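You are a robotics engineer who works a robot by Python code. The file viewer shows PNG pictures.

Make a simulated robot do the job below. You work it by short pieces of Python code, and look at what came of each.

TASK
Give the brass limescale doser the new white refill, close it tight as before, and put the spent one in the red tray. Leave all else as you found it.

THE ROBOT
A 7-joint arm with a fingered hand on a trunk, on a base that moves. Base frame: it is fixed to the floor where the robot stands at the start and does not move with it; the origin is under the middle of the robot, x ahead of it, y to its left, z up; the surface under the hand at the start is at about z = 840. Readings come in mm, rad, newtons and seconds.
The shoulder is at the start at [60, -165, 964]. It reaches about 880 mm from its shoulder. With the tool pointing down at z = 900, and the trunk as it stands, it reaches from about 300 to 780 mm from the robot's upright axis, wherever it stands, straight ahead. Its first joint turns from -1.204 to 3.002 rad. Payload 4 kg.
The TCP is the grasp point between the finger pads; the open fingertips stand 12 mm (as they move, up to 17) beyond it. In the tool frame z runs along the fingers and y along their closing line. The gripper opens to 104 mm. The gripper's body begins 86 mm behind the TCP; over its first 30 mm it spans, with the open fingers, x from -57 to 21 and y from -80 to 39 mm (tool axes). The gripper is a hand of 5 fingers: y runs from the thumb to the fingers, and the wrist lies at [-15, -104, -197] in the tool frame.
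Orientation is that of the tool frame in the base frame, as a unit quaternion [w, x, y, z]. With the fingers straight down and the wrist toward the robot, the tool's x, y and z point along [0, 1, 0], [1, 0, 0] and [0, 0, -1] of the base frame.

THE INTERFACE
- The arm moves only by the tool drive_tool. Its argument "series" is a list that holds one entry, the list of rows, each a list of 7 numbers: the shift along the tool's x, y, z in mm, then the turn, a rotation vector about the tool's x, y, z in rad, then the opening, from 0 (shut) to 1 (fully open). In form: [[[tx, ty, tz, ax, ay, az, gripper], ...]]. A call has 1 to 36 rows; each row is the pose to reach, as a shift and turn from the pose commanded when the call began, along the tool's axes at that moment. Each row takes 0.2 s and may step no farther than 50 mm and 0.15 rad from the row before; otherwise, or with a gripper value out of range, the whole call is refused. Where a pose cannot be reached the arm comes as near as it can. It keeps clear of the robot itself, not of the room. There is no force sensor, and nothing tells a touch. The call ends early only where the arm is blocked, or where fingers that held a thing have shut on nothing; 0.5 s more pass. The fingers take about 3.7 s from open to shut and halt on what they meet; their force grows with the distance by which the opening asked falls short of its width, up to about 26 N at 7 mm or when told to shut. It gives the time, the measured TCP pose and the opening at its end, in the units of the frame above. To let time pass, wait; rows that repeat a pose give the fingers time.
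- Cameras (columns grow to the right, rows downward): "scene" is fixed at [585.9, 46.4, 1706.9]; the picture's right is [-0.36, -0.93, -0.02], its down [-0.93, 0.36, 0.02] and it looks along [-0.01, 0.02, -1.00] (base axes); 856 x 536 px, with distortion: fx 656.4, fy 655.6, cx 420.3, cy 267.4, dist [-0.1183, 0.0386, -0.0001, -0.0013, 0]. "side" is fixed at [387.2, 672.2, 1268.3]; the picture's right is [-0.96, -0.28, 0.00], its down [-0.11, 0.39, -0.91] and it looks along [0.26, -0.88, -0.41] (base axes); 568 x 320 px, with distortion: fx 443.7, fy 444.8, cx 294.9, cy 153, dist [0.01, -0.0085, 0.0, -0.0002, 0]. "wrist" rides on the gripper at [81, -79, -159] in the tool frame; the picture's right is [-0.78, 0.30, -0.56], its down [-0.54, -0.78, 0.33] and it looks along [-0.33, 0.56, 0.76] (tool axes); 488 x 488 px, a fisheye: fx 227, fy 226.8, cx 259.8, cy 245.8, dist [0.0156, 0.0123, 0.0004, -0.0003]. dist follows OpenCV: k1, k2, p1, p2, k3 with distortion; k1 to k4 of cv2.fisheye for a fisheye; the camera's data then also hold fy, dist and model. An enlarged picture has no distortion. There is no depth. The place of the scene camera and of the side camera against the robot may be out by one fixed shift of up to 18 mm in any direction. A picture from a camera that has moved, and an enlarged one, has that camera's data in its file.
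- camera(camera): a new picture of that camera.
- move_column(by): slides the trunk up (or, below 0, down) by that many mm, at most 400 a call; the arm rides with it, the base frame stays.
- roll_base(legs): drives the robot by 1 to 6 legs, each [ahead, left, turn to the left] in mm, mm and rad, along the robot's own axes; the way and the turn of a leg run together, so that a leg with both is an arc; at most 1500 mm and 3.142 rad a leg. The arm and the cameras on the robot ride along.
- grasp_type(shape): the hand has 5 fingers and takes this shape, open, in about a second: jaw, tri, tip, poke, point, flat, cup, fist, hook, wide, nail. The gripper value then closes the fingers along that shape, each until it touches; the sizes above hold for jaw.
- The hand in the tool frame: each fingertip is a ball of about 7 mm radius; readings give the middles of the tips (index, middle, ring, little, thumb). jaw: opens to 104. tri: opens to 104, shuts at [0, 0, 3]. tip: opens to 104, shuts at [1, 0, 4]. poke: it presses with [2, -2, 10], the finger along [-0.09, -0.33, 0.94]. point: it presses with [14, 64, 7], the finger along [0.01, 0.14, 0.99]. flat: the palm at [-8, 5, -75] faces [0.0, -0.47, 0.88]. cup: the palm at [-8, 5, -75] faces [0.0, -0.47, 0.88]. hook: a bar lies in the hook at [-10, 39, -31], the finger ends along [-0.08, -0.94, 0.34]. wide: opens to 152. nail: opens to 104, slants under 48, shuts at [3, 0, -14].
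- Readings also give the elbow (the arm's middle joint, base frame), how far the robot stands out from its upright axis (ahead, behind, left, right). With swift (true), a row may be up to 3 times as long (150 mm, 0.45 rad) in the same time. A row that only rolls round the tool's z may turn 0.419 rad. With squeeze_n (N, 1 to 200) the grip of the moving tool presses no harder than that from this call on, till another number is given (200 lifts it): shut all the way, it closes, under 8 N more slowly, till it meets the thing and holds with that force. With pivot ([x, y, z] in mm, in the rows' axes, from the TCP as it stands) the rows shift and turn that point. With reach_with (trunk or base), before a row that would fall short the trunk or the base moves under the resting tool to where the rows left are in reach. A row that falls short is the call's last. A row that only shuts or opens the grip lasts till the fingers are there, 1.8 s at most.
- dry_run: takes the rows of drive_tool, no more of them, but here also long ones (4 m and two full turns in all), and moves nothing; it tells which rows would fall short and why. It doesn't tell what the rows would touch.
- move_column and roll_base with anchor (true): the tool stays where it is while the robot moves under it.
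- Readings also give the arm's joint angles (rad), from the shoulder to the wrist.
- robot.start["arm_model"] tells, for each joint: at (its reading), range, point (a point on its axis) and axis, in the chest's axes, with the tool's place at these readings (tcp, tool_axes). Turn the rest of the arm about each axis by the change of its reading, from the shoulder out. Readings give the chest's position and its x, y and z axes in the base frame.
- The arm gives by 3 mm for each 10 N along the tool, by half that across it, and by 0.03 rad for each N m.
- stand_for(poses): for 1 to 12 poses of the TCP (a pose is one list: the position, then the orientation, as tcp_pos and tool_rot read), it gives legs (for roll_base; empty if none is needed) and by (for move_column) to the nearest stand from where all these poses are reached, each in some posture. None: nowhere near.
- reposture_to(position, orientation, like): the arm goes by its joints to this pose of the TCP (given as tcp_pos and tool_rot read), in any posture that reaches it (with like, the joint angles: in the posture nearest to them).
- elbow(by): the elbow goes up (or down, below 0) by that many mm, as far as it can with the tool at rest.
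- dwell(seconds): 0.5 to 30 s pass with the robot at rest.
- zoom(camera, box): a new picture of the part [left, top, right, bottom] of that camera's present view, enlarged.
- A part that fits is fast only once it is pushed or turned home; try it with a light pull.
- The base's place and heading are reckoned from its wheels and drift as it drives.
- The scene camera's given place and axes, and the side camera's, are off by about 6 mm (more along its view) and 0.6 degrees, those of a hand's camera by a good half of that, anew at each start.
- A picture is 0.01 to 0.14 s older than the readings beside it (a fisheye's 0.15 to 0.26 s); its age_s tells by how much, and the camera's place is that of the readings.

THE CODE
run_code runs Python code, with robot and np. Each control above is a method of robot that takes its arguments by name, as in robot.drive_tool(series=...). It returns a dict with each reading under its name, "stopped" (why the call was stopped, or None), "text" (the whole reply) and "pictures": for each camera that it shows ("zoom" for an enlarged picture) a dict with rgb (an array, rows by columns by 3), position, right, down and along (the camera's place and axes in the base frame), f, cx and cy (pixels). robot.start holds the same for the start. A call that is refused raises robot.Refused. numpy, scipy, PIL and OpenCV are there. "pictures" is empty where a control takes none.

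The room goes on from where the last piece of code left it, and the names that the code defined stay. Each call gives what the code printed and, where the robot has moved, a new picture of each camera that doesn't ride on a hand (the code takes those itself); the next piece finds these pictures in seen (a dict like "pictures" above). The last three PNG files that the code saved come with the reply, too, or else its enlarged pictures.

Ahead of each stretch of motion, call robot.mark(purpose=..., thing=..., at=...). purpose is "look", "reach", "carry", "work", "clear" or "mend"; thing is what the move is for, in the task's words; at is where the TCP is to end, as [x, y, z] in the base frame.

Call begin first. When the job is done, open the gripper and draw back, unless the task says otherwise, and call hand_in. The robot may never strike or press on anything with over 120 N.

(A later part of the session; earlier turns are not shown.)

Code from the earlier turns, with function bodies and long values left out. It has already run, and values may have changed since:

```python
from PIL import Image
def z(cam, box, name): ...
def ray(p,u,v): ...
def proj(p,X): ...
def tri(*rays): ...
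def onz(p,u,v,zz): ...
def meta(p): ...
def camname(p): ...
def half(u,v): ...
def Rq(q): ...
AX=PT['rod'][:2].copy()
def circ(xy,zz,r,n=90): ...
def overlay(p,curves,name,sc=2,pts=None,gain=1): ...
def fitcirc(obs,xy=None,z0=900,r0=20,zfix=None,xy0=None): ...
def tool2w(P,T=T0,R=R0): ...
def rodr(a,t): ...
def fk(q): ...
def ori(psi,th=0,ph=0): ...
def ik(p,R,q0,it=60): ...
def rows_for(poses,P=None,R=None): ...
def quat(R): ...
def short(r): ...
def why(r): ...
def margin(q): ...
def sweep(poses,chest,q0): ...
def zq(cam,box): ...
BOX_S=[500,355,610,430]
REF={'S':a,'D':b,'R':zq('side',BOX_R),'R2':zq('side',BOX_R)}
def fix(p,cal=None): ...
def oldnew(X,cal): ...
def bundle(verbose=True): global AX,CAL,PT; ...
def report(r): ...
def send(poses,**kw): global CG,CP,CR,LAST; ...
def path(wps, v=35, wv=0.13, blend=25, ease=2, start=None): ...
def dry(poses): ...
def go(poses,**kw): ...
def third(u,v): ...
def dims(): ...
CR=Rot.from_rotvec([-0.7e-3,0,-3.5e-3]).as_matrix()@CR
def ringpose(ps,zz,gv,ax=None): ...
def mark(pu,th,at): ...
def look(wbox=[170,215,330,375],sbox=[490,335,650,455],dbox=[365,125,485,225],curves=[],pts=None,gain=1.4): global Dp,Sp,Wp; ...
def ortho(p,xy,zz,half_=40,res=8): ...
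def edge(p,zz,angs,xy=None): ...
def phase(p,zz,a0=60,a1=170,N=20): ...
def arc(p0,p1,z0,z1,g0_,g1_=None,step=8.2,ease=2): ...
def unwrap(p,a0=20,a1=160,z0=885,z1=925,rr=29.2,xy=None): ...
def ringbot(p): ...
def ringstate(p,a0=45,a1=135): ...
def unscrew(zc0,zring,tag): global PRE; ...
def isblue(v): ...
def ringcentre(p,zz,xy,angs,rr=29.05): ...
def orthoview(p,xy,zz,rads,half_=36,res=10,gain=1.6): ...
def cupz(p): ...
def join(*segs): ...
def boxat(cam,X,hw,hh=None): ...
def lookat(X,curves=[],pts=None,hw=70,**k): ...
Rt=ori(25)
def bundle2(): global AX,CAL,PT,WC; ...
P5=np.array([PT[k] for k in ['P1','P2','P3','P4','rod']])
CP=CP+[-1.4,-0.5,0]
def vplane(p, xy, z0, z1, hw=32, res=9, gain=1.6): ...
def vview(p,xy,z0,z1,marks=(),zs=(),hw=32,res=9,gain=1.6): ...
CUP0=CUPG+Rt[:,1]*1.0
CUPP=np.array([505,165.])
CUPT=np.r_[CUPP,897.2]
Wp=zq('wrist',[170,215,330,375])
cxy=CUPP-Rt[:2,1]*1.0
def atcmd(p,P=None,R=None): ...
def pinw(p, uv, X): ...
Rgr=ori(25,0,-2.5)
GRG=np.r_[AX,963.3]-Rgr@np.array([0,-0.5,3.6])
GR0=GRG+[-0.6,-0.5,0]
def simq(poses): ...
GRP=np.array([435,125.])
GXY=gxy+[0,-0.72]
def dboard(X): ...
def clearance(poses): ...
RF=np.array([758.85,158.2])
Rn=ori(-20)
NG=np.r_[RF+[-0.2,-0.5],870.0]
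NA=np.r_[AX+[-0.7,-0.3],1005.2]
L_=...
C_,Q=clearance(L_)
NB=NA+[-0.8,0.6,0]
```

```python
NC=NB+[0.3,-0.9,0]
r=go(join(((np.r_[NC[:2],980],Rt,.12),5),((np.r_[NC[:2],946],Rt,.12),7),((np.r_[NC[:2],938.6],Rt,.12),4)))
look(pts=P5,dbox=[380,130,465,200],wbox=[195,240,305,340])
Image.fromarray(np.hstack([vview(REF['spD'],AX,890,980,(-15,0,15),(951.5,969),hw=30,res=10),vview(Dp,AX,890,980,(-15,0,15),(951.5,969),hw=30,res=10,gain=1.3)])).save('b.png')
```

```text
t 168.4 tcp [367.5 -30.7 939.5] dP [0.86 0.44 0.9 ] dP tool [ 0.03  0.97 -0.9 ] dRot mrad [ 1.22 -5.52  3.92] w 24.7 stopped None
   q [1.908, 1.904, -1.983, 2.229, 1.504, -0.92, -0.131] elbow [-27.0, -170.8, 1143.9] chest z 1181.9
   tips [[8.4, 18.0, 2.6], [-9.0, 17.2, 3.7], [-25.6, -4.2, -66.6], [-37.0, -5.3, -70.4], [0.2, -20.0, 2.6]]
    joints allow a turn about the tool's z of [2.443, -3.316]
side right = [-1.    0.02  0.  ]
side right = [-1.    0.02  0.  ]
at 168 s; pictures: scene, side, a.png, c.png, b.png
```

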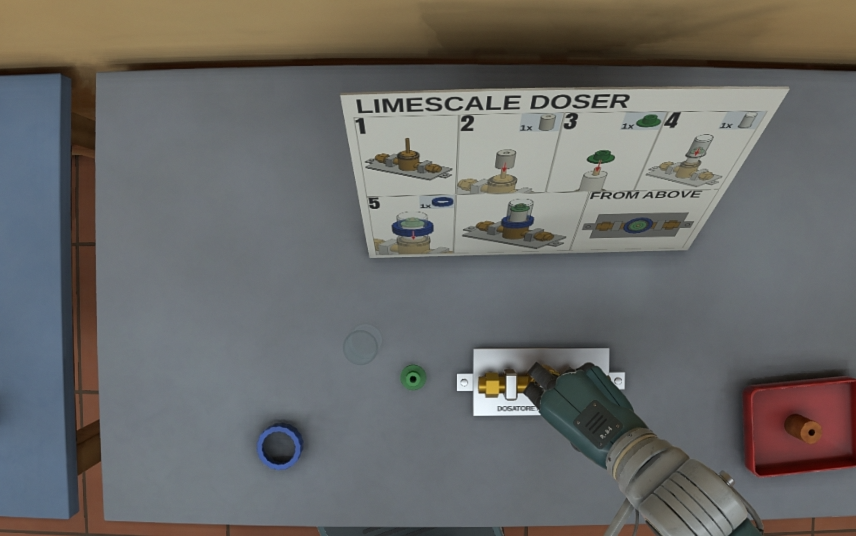

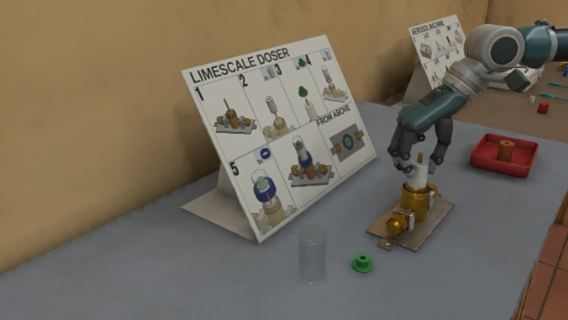

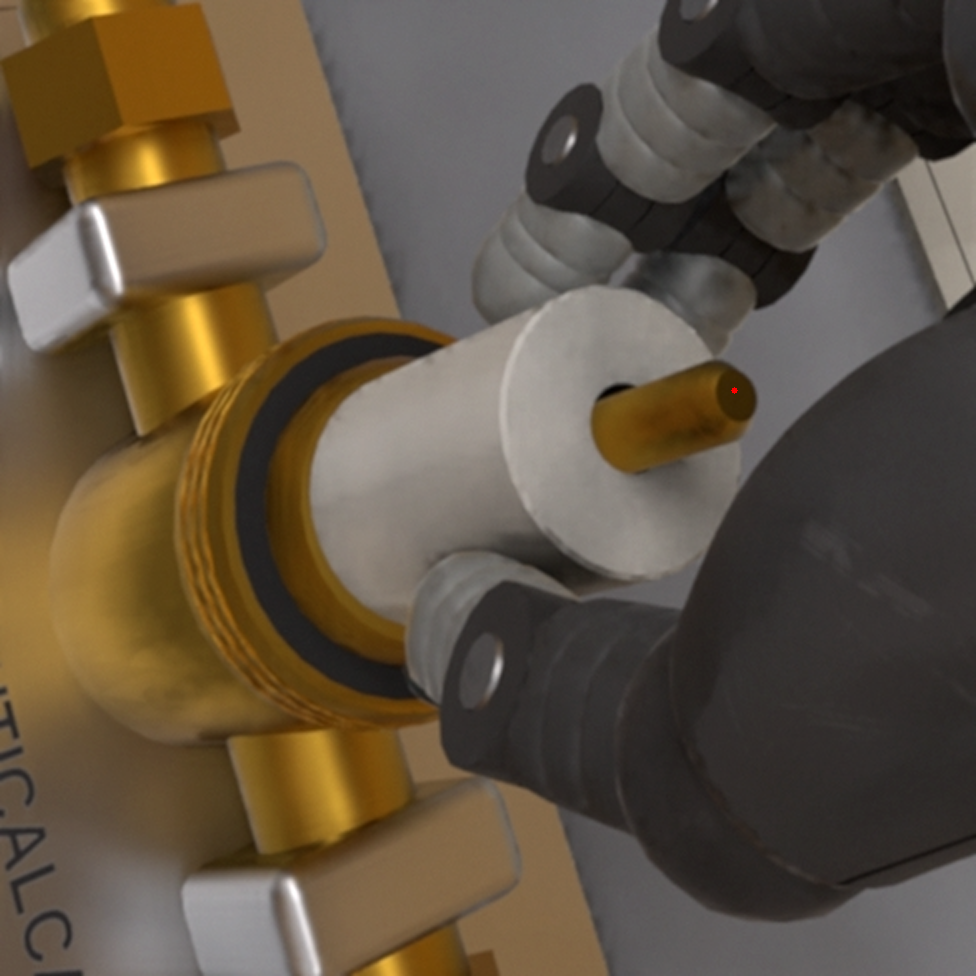

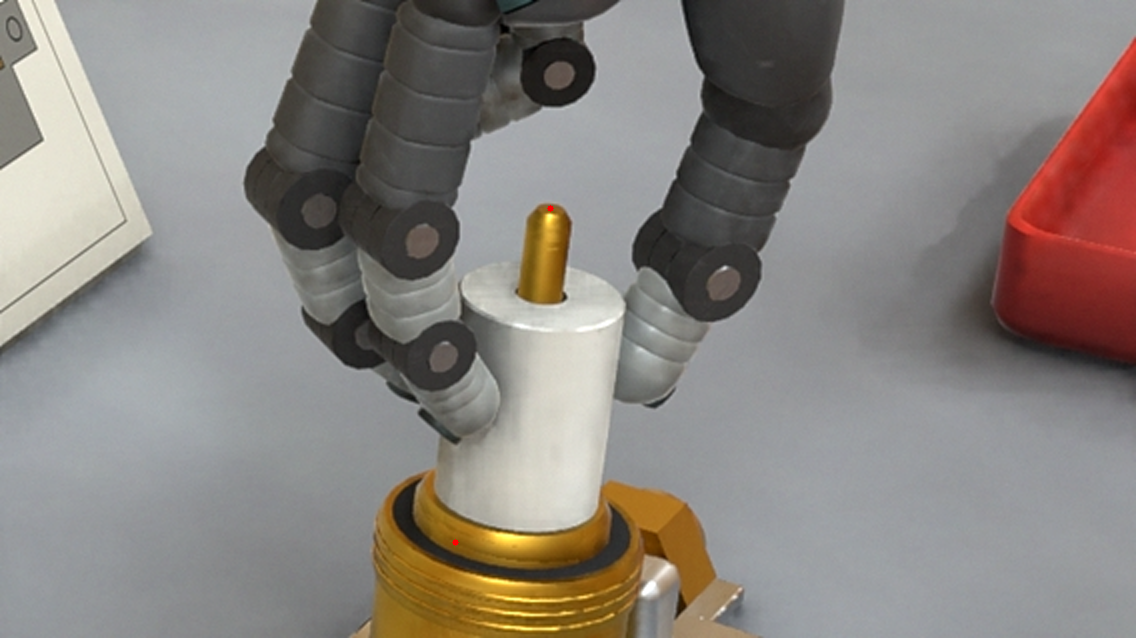

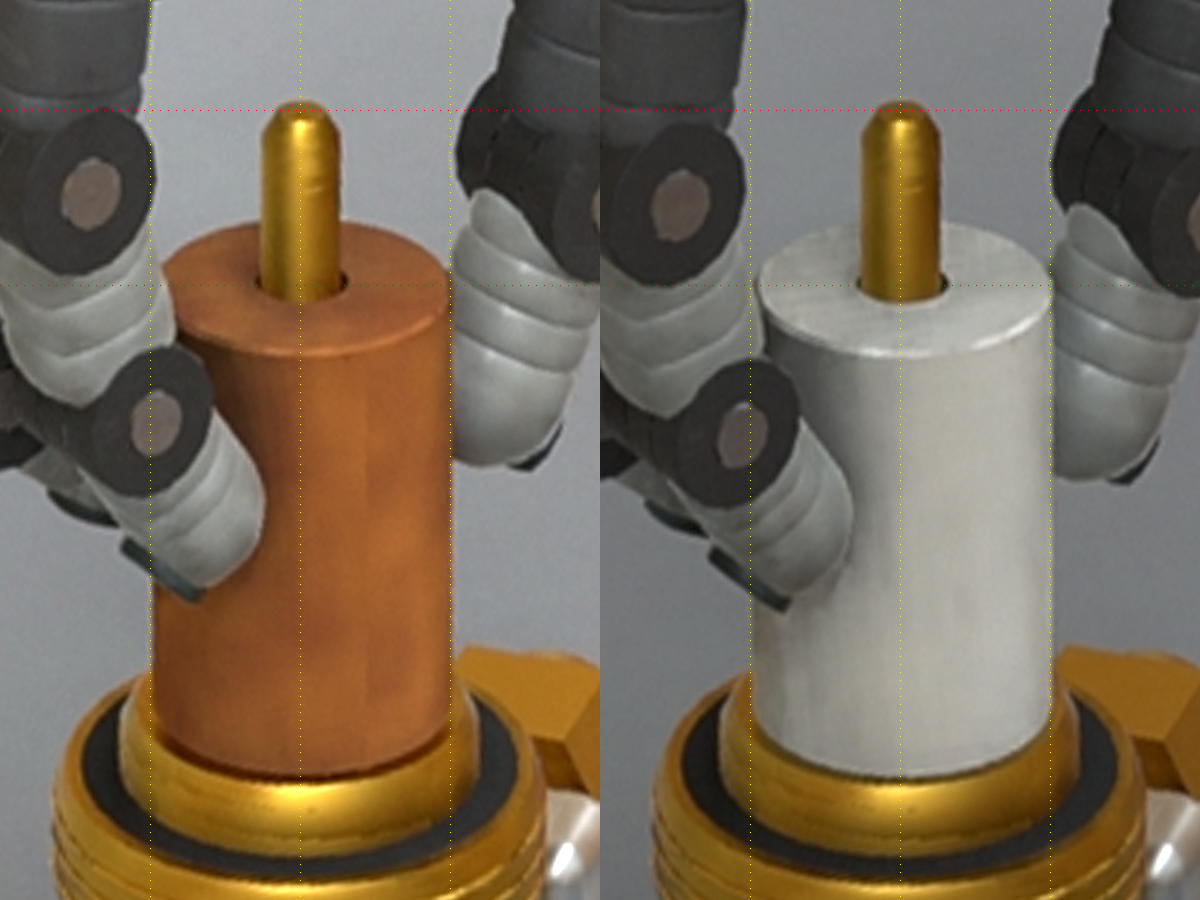

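```python
mark('clear','new white refill',np.r_[AX,1000])
r=go([(CP,CR,0.44)])
GR2=np.array([435.0,124.6,856.0])
L_=join(((CP+[0,0,22],Rt,.44),10),((CP+[0,0,66],Rt,.44),20),((np.r_[GRP*0.55+AX*0.45,998],Rgr,.32),30),((GR2+[0,0,65],Rgr,.29),30),((GR2+[0,0,16],Rgr,.29),20),((GR2,Rgr,.28),6))
mark('reach','green retainer of the limescale doser',GR2)
r=go(L_+[(GR2,Rgr,0.0)],squeeze_n=6)
lookat(GR2,[],hw=50,wbox=[195,240,305,340])
Image.fromarray(np.hstack([vview(Wp,GXY,800,890,(-17,0,17),(840.4,855.3),hw=30,res=10,gain=1.6),vview(Dp,GXY,800,890,(-17,0,17),(840.4,855.3),hw=30,res=10)])).save('b.png')
overlay(zq('scene',BOX_S),[],'c.png',1,gain=1.2)
```

```text
t 170.1 tcp [368.  -30.  938.7] dP [1.36 1.14 0.1 ] dP tool [ 0.46  1.72 -0.1 ] dRot mrad [ 3.37 -2.15  2.85] w 45.5 stopped None
   q [1.908, 1.904, -1.984, 2.229, 1.504, -0.918, -0.131] elbow [-33.3, -173.6, 1143.2] chest z 1181.9
   tips [[9.3, 30.4, 4.7], [-9.2, 29.4, 4.2], [-24.7, -6.6, -56.9], [-35.7, -8.1, -63.2], [0.0, -31.0, 3.7]]
    joints allow a turn about the tool's z of [2.443, -3.316]
t 175.7 tcp [436.1 123.7 856.1] dP [ 1.1 -0.9  0.1] dP tool [-1.28  0.62 -0.07] dRot mrad [-1.58  2.71  0.08] w 10.8 stopped None
   q [1.588, 1.306, -2.075, 2.251, 0.677, -0.67, 0.915] elbow [163.1, -171.3, 1172.3] chest z 1182.5
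   tips [[8.3, 12.7, 4.1], [-8.9, 13.0, 4.5], [-24.7, -7.1, -59.8], [-36.5, -8.0, -65.7], [0.7, -13.6, 2.7]]
    joints allow a turn about the tool's z of [2.094, -0.175]
wrist right = [-0.33 -0.95  0.  ]
side right = [-1.   -0.09  0.  ]
at 176 s; pictures: scene, side, a.png, b.png, c.png
```

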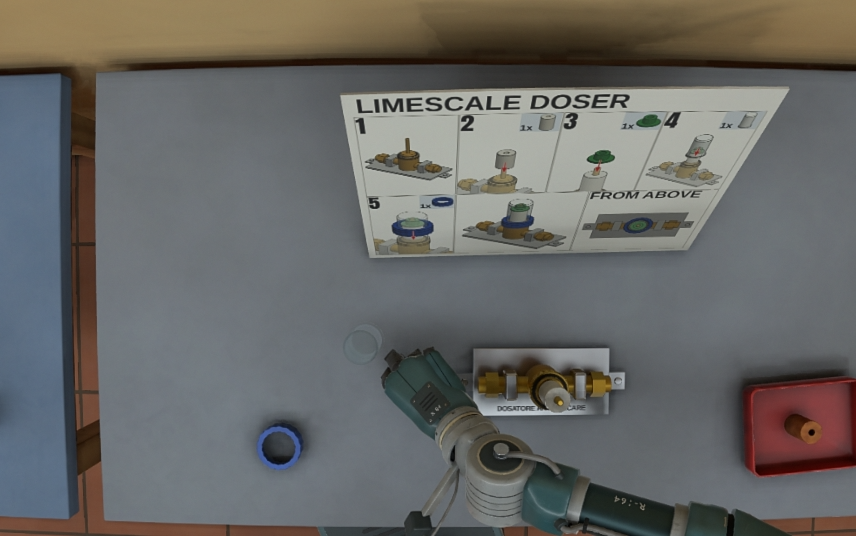

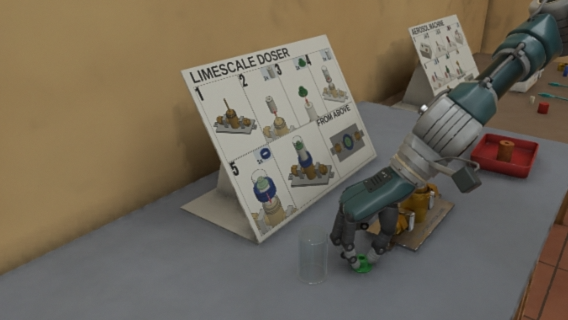

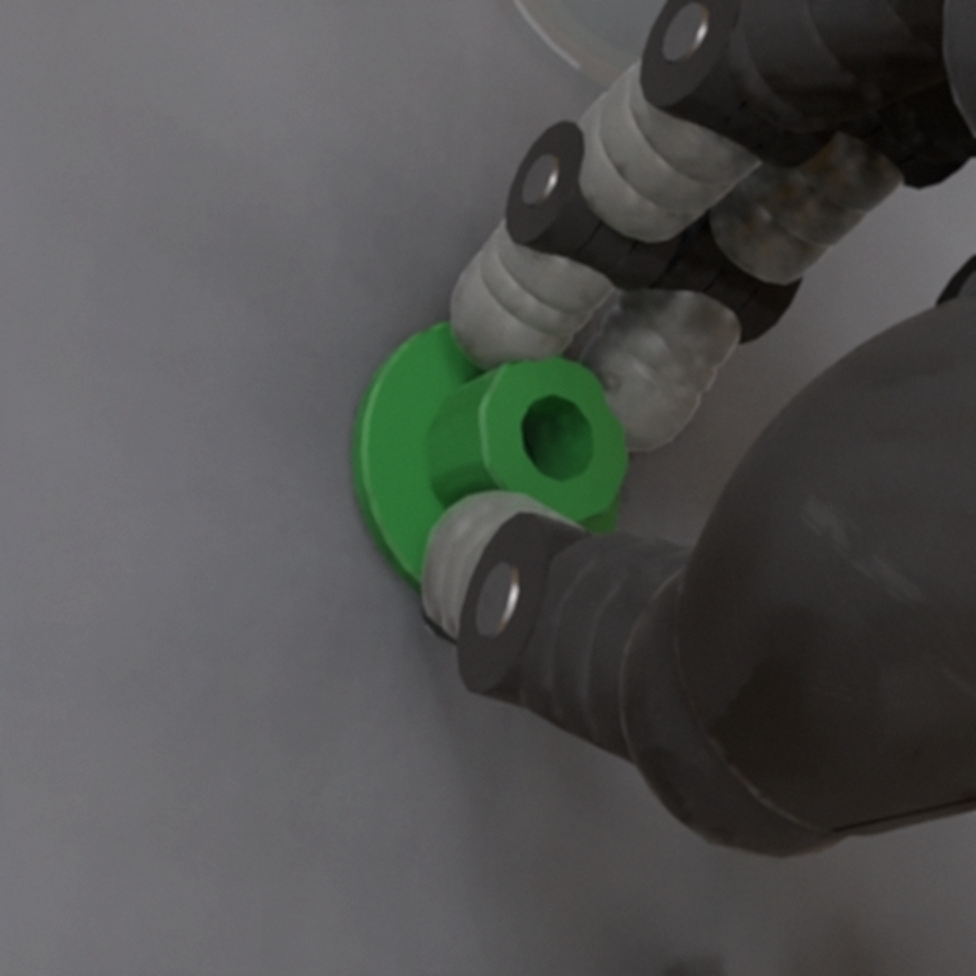

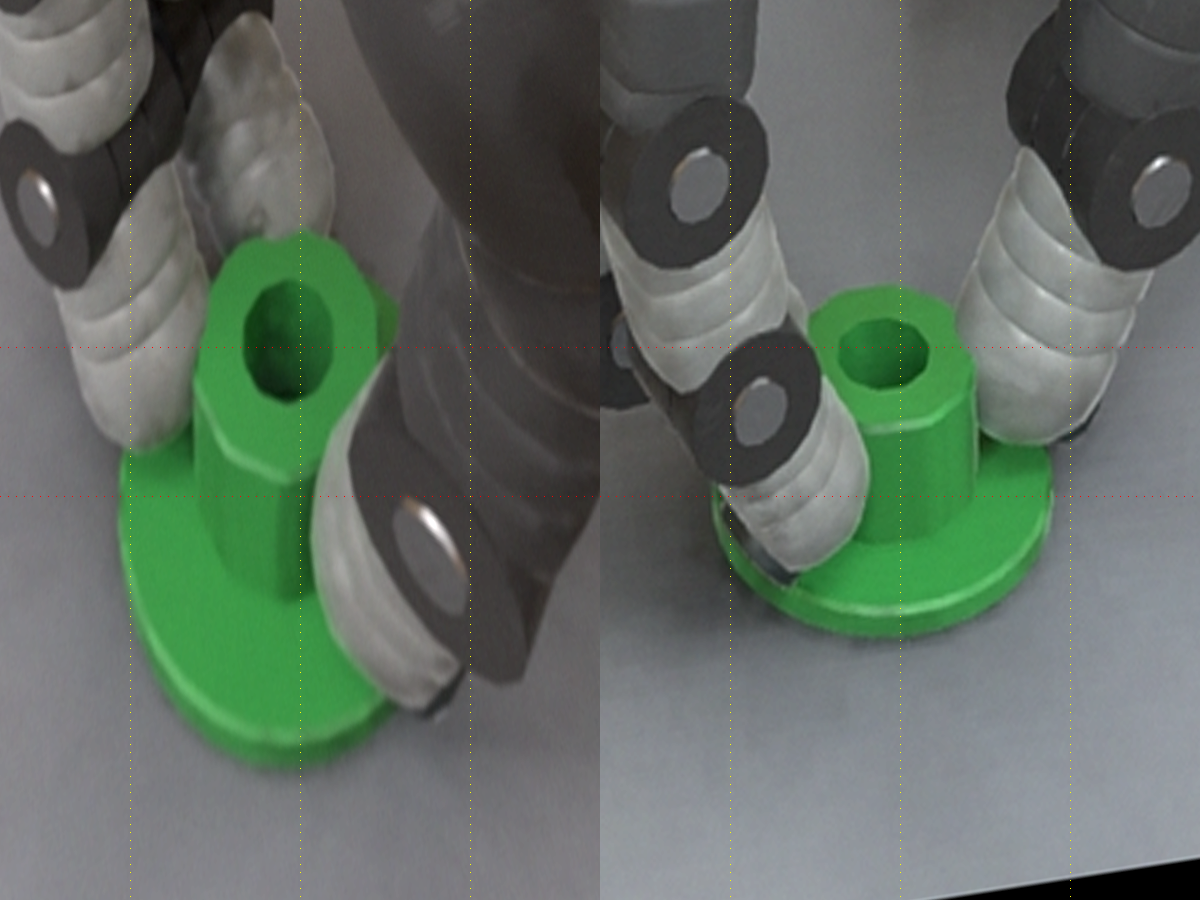

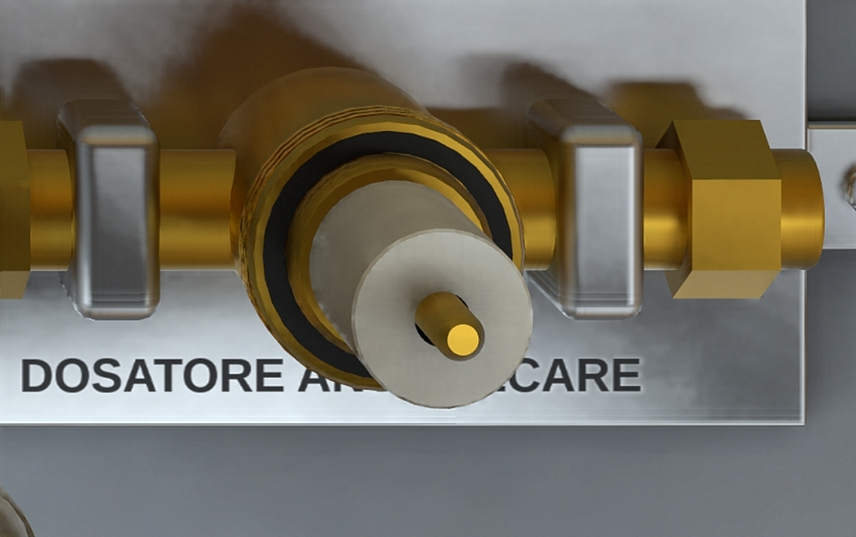

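```python
GA=GR0+[0,0,23]-Rt[:,1]*1.2
L_=join(((GR2+[0,0,10],Rgr,0),7),((GR2+[0,0,75],Rgr,0),24),((np.r_[GRP*0.55+AX*0.45,1008],Rgr,0),30),((GA+[0,0,22],Rgr,0),28),((GA+[0,0,4],Rgr,0),10),((GA,Rgr,0),4))
mark('carry','green retainer of the limescale doser',GRG)
r=go(L_)
look(pts=P5,dbox=[380,115,465,180],wbox=[195,240,305,340])
Image.fromarray(np.hstack([vview(Wp,AX,865,1015,(-17,0,17),(951,974),hw=30,res=7,gain=1.3),vview(Dp,AX,910,1015,(-17,0,17),(951,974),hw=30,res=10,gain=1.3)])).save('b.png')
```

```text
t 179.4 tcp [367.1 -32.4 990.4] dP [ 0.64 -1.    0.48] dP tool [-1.18  0.18 -0.47] dRot mrad [-2.66  1.02  0.04] w 10.5 stopped None
   q [1.979, 1.93, -1.859, 2.248, 1.602, -1.051, -0.134] elbow [-34.9, -168.9, 1135.8] chest z 1180.1
   tips [[8.3, 12.7, 4.1], [-7.8, 13.4, 4.2], [-25.2, -3.7, -64.8], [-36.8, -6.3, -69.8], [0.7, -13.6, 2.7]]
    joints allow a turn about the tool's z of [2.618, -3.142]
wrist right = [-0.32 -0.95  0.  ]
side right = [-1.    0.02  0.  ]
at 179 s; pictures: scene, side, a.png, c.png, b.png
```

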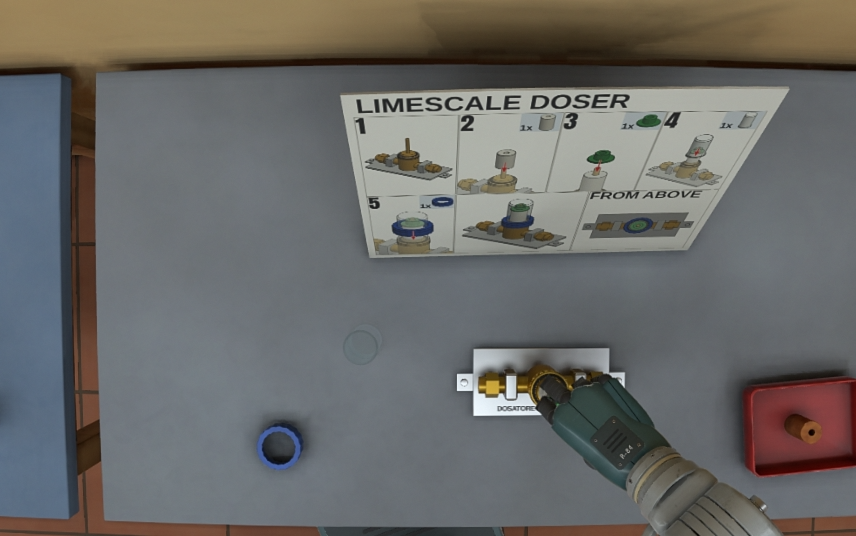

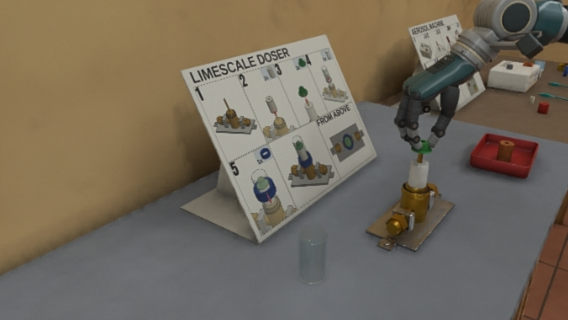

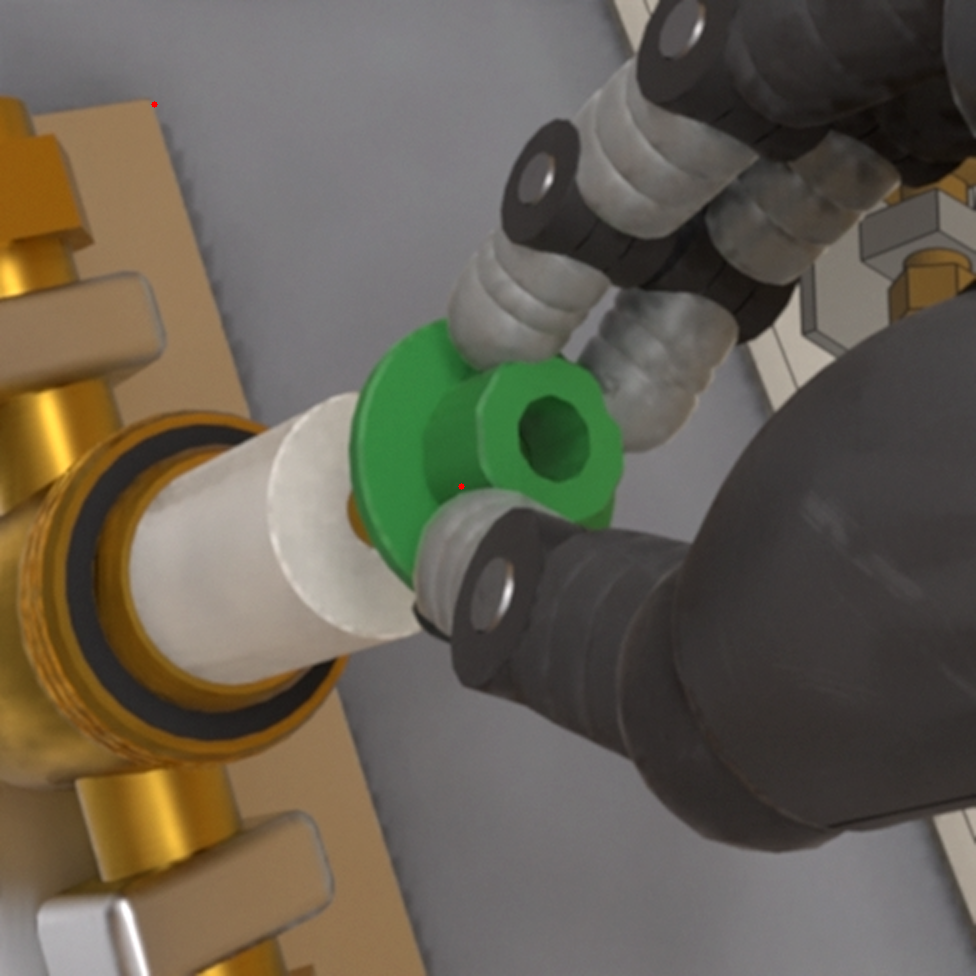

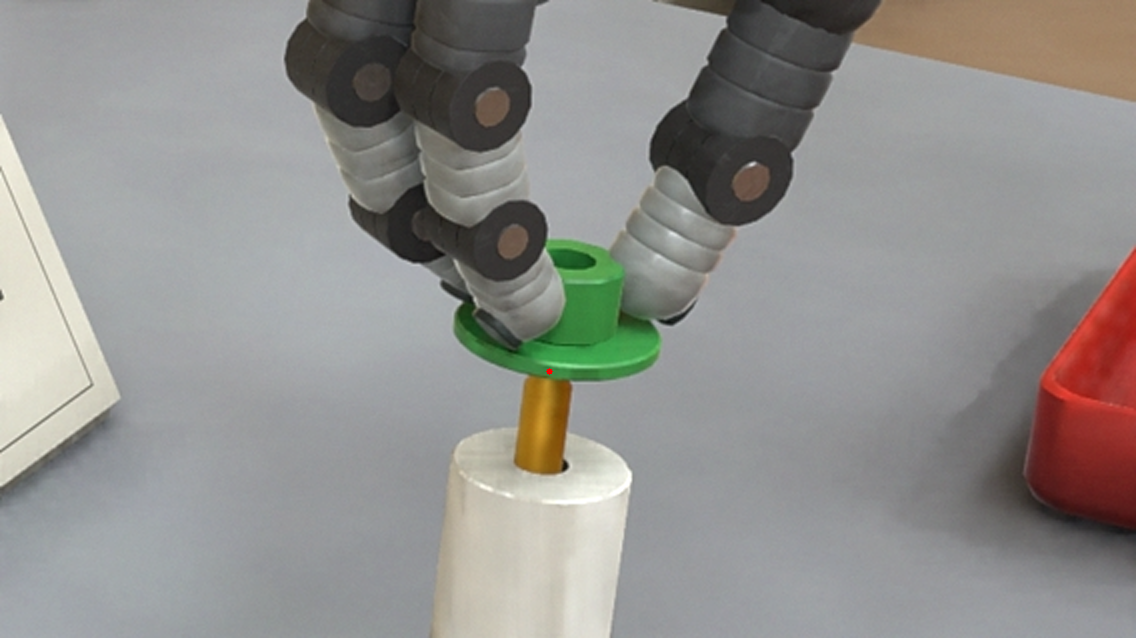

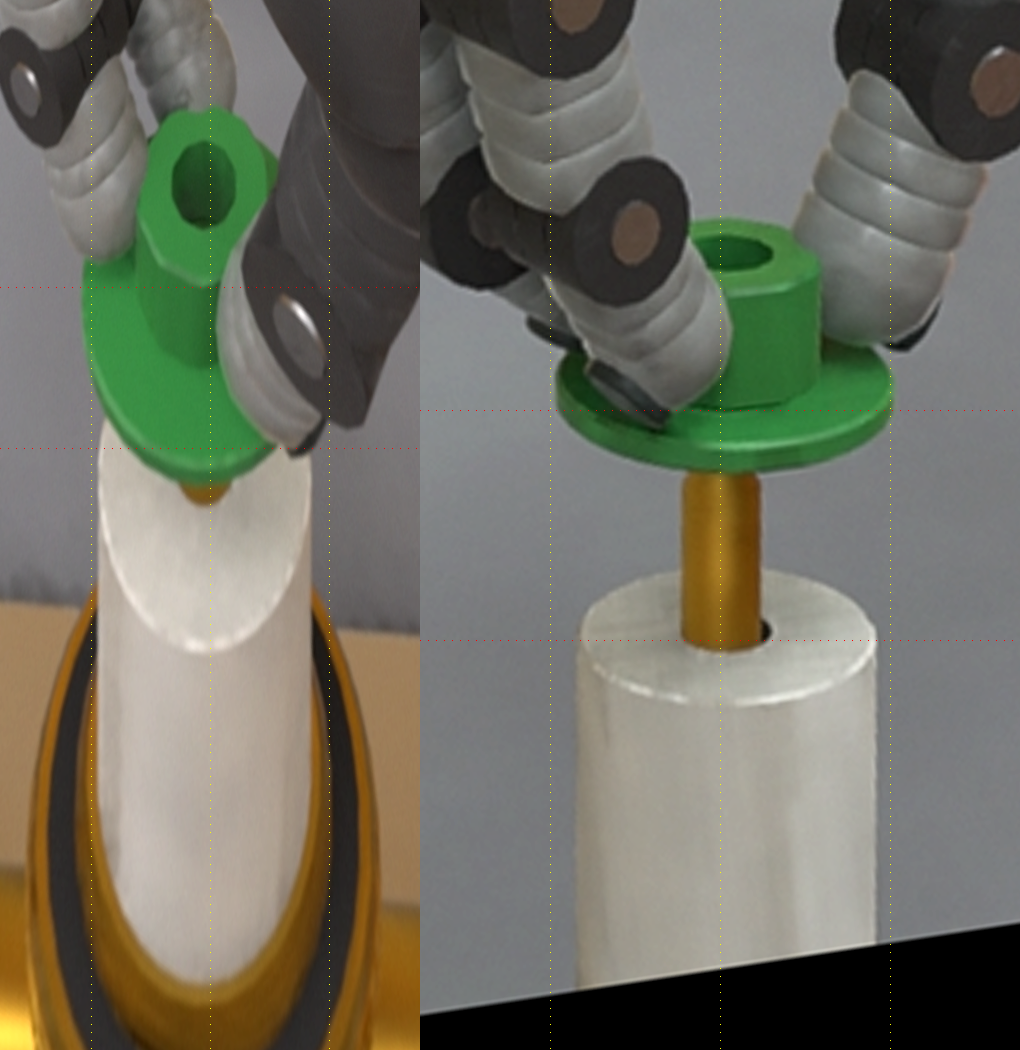

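```python
GB=GA+[0.3,-0.4,0]
r=go(join(((GB-[0,0,3],Rgr,0),3),((GB-[0,0,23.9],Rgr,0),3.5)))
look(pts=P5,dbox=[380,125,465,185],wbox=[205,240,305,340])
Image.fromarray(np.hstack([vview(REF['cupD2'],AX,925,995,(-17,0,17),(951.5,969),hw=30,res=10),vview(Dp,AX,925,995,(-17,0,17),(951.5,969),hw=30,res=10,gain=1.3)])).save('b.png')
```

```text
t 181.4 tcp [366.4 -29.5 966.9] dP [-0.36  2.3   0.88] dP tool [ 2.24  0.68 -0.85] dRot mrad [-0.97 -0.05  0.07] w 11.2 stopped None
   q [1.979, 1.939, -1.944, 2.246, 1.552, -0.986, -0.145] elbow [-36.5, -169.2, 1132.4] chest z 1182.4
   tips [[8.3, 12.7, 4.1], [-9.1, 13.6, 4.0], [-25.2, -3.7, -64.8], [-36.8, -6.3, -69.8], [0.5, -12.8, 3.7]]
    joints allow a turn about the tool's z of [2.443, -3.316]
side right = [-1.    0.02  0.  ]
side right = [-1.    0.02  0.  ]
at 181 s; pictures: scene, side, a.png, c.png, b.png
```

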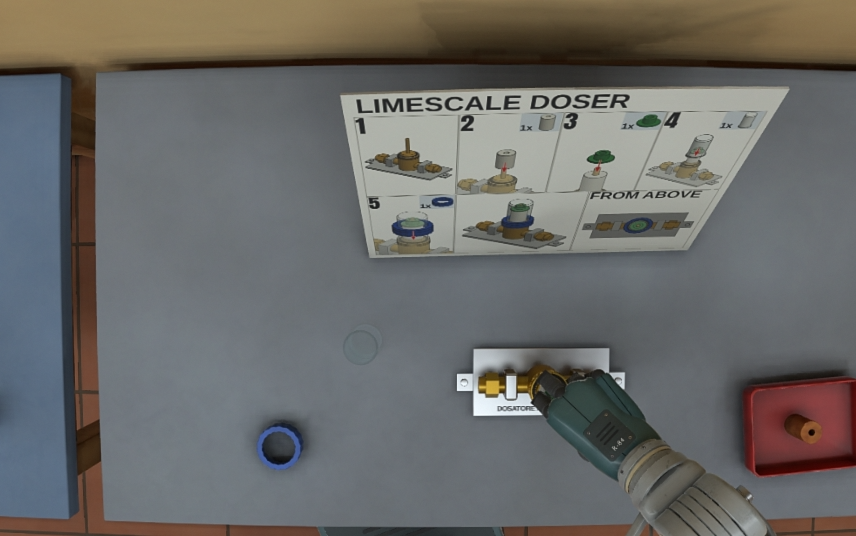

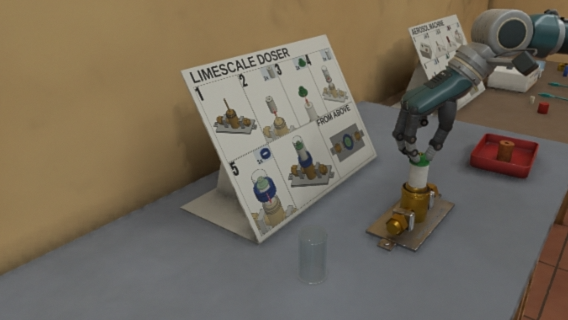

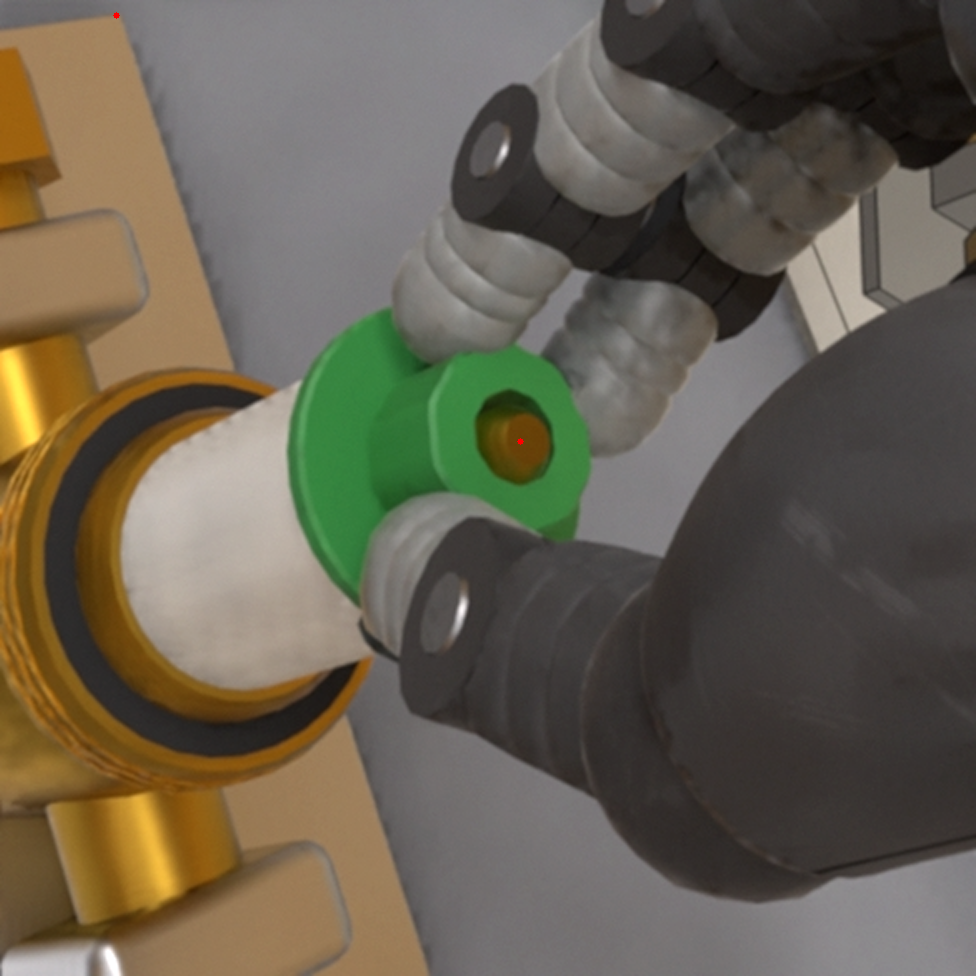

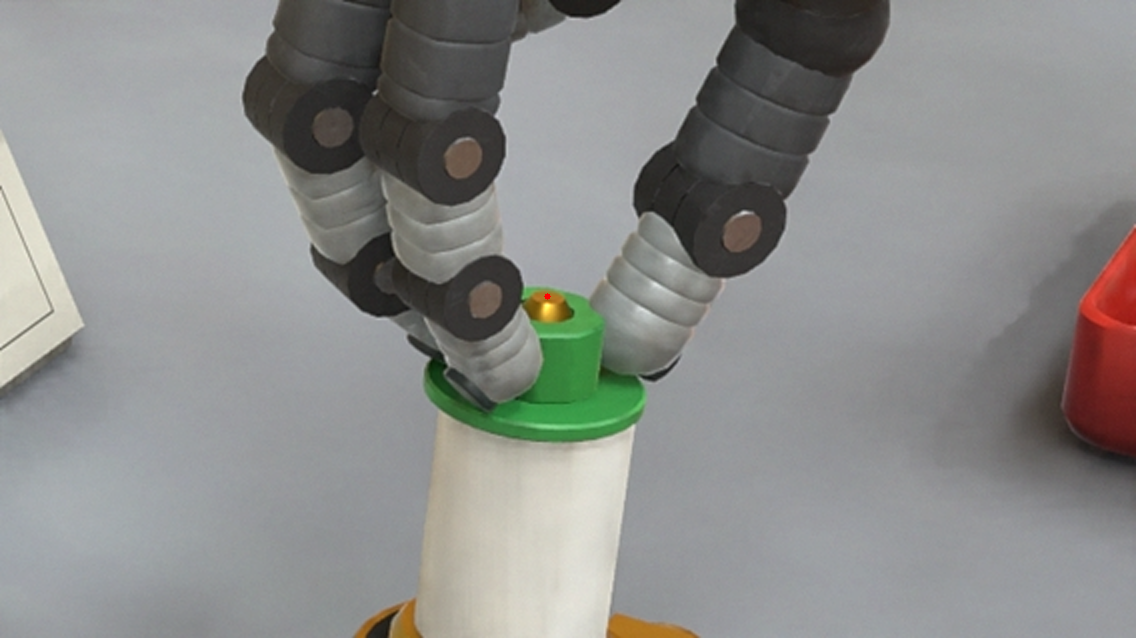

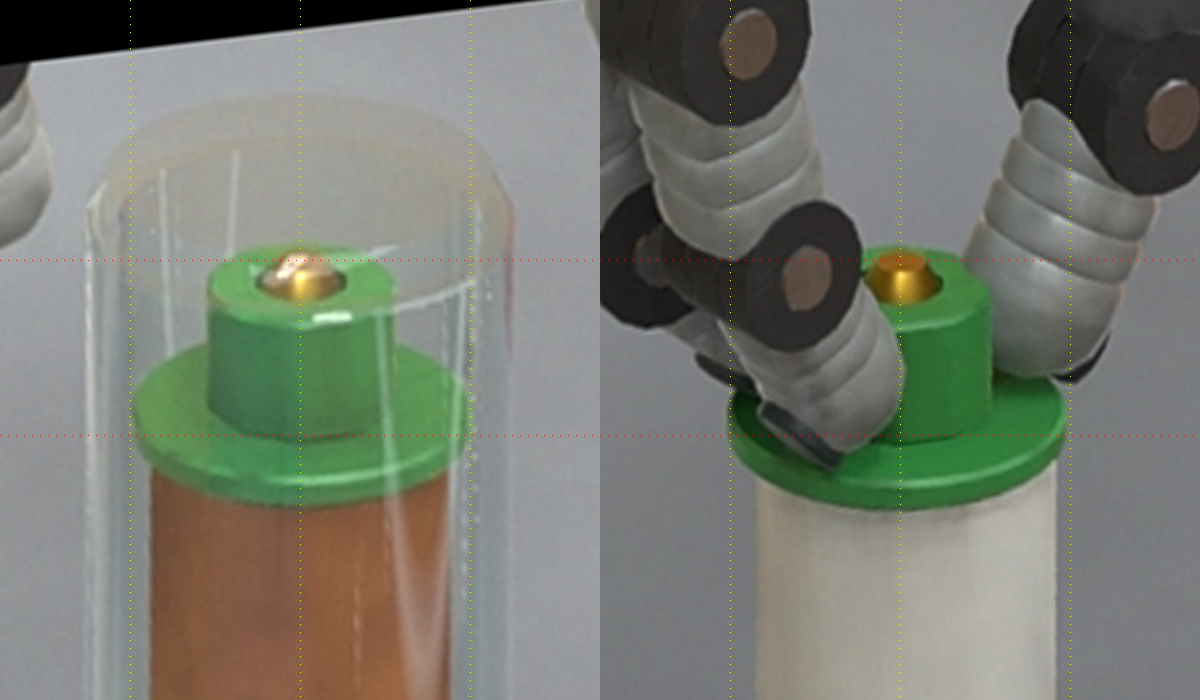

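```python
mark('clear','green retainer of the limescale doser',np.r_[AX,1005])
r=go([(CP,CR,0.28)])
CU2=np.r_[cxy+Rt[:2,1]*0.4,895.5]
L_=join(((CP+[0,0,14],Rgr,.28),8),((CP+[0,0,42],Rgr,.36),18),((np.r_[CUPP*0.6+AX*0.4,1000],Rt,.60),30),((CU2+[0,0,70],Rt,.62),28),((CU2+[0,0,30],Rt,.62),18),((CU2,Rt,.56),10))
mark('reach','clear cup of the limescale doser',CU2)
r=go(L_+[(CU2,Rt,0.25)],squeeze_n=10)
pD=zq('side',boxat('side',CUPT-[0,0,20],55,45));Wp=zq('wrist',[170,215,330,375])
Image.fromarray(np.hstack([vview(pD,cxy,815,945,(-21.5,0,21.5),(840.4,),res=7),vview(Wp,cxy,770,900,(-21.5,0,21.5),(840.4,),res=7,gain=1.3)])).save('a.png')
sN=zq('scene',BOX_S)
Image.fromarray(np.hstack([orthoview(REF['gS'],AX,954,[17],half_=30,gain=1.2),orthoview(sN,AX,954,[17],half_=30,gain=1.2)])).save('b.png')
```

```text
t 182.9 tcp [366.6 -31.3 966.7] dP [-0.16  0.5   0.68] dP tool [ 0.52  0.1  -0.68] dRot mrad [-1.64  2.69  2.84] w 29.2 stopped None
   q [1.979, 1.939, -1.948, 2.246, 1.55, -0.983, -0.145] elbow [-36.5, -169.2, 1132.4] chest z 1182.3
   tips [[9.2, 20.9, 3.9], [-9.6, 21.2, 4.0], [-24.5, -5.8, -56.6], [-36.8, -7.6, -63.3], [-0.2, -23.0, 2.8]]
    joints allow a turn about the tool's z of [2.443, -3.316]
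t 188.3 tcp [505.5 165.5 895.3] dP [ 1.04  0.75 -0.2 ] dP tool [0.24 1.26 0.2 ] dRot mrad [ 1.69 -1.07  2.85] w 35.8 stopped None
   q [1.703, 1.063, -2.014, 2.086, 0.96, -0.756, 0.857] elbow [235.6, -137.7, 1195.0] chest z 1180.5
   tips [[9.1, 22.1, 3.1], [-9.3, 23.2, 4.1], [-24.0, -6.9, -59.4], [-36.8, -6.8, -66.0], [0.2, -26.2, 3.1]]
    joints allow a turn about the tool's z of [2.269, -0.349]
side right = [-0.97 -0.23  0.  ]
wrist right = [-0.38 -0.93  0.  ]
at 188 s; pictures: scene, side, a.png, b.png
```

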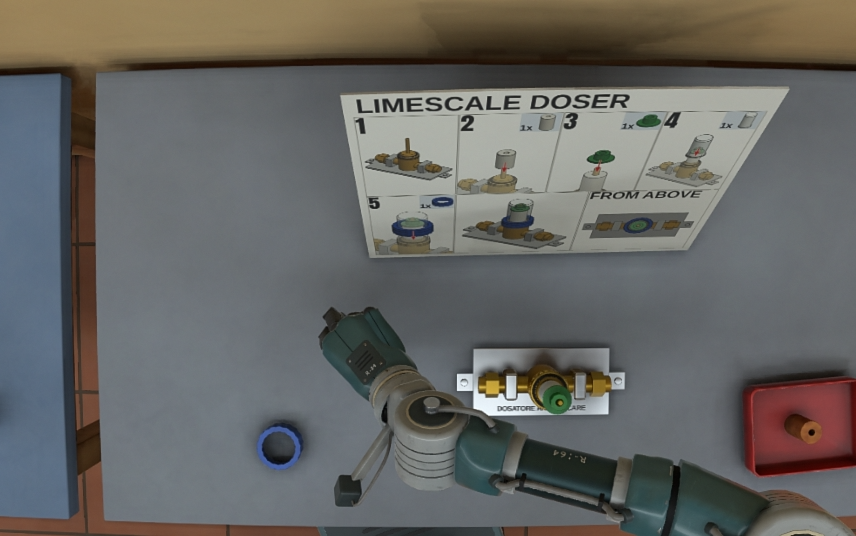

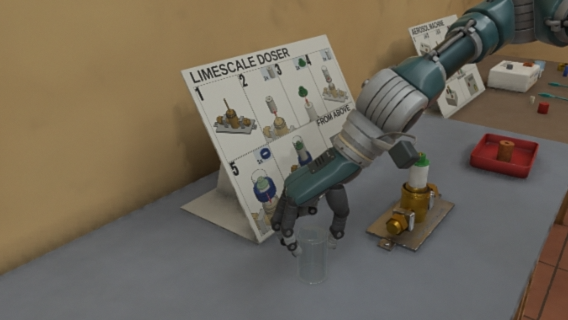

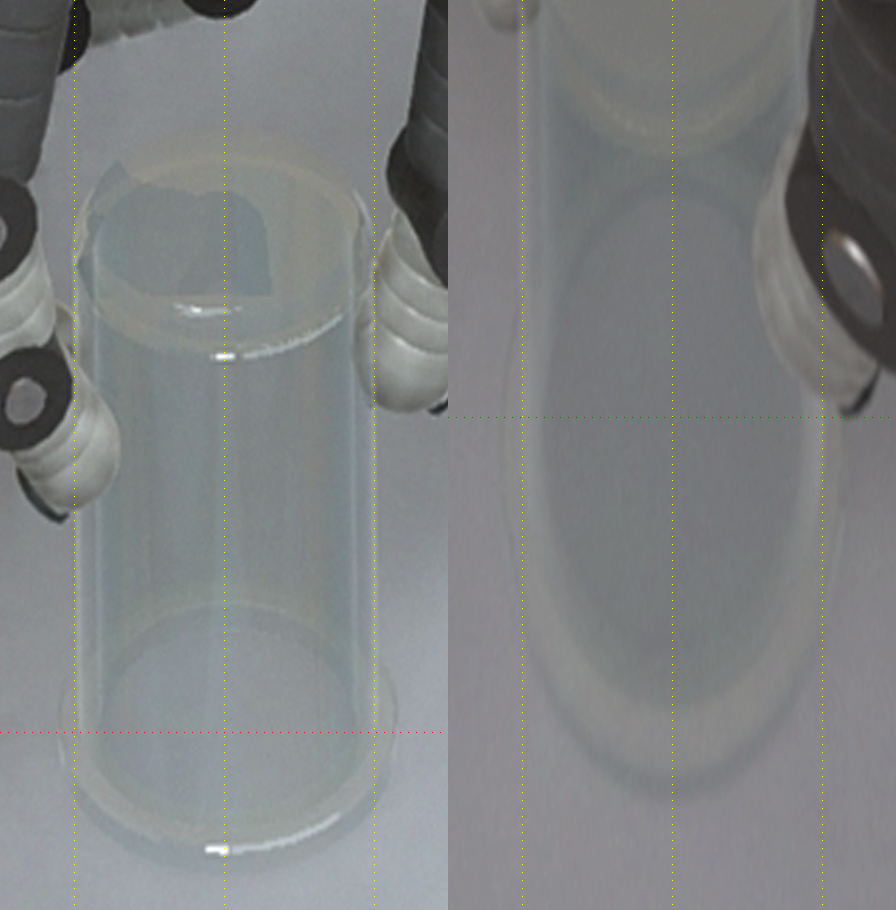

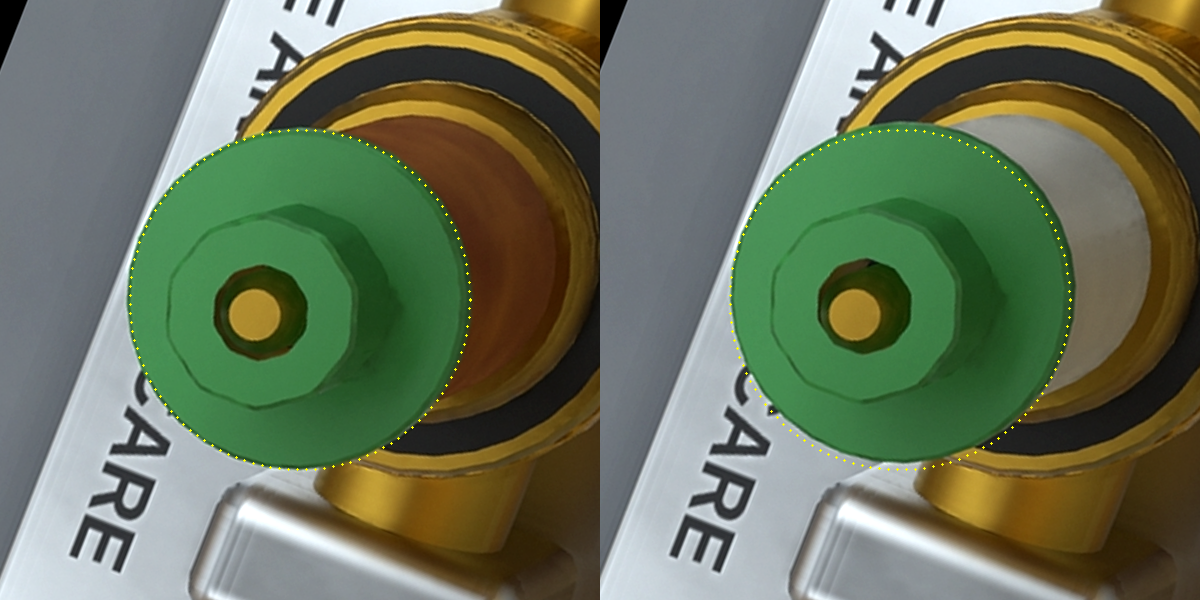

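```python
CA_=np.r_[CUP0[:2]+[0.6,0.7],1015.]
L_=join(((CU2+[0,0,10],Rt,.25),7),((CU2+[0,0,70],Rt,.25),24),((np.r_[CUPP*0.55+AX*0.45,1048],Rt,.25),32),((CA_+[0,0,36],Rt,.25),28),((CA_+[0,0,4],Rt,.25),11),((CA_,Rt,.25),4))
mark('carry','clear cup of the limescale doser',np.r_[CUP0[:2],959.5])
r=go(L_)
Dp=zq('side',[380,105,465,195]);Wp=zq('wrist',[180,235,300,355])
Image.fromarray(np.hstack([vview(Wp,AX,870,1000,(-18.2,0,18.2),(954,960),hw=30,res=8,gain=1.6),vview(Dp,AX,935,1039,(-21.5,0,21.5),(954,960),hw=30,res=10,gain=1.6)])).save('b.png')
overlay(Wp,[],'a.png',2,gain=1.5)
```

```text
t 192.5 tcp [ 369.9  -29.2 1015.7] dP [0.56 0.22 0.7 ] dP tool [-0.04  0.59 -0.7 ] dRot mrad [ 1.69 -1.07  2.85] w 34.3 stopped None
   q [2.07, 1.88, -1.848, 2.234, 1.623, -1.175, -0.08] elbow [-17.5, -173.6, 1135.9] chest z 1181.0
   tips [[9.0, 23.6, 3.9], [-9.3, 23.2, 4.1], [-25.4, -4.1, -65.5], [-37.3, -6.0, -70.3], [0.2, -26.2, 3.1]]
    joints allow a turn about the tool's z of [2.618, -3.142]
wrist right = [-0.38 -0.92  0.  ]
side right = [-1.    0.02  0.  ]
at 193 s; pictures: scene, side, b.png, a.png
```

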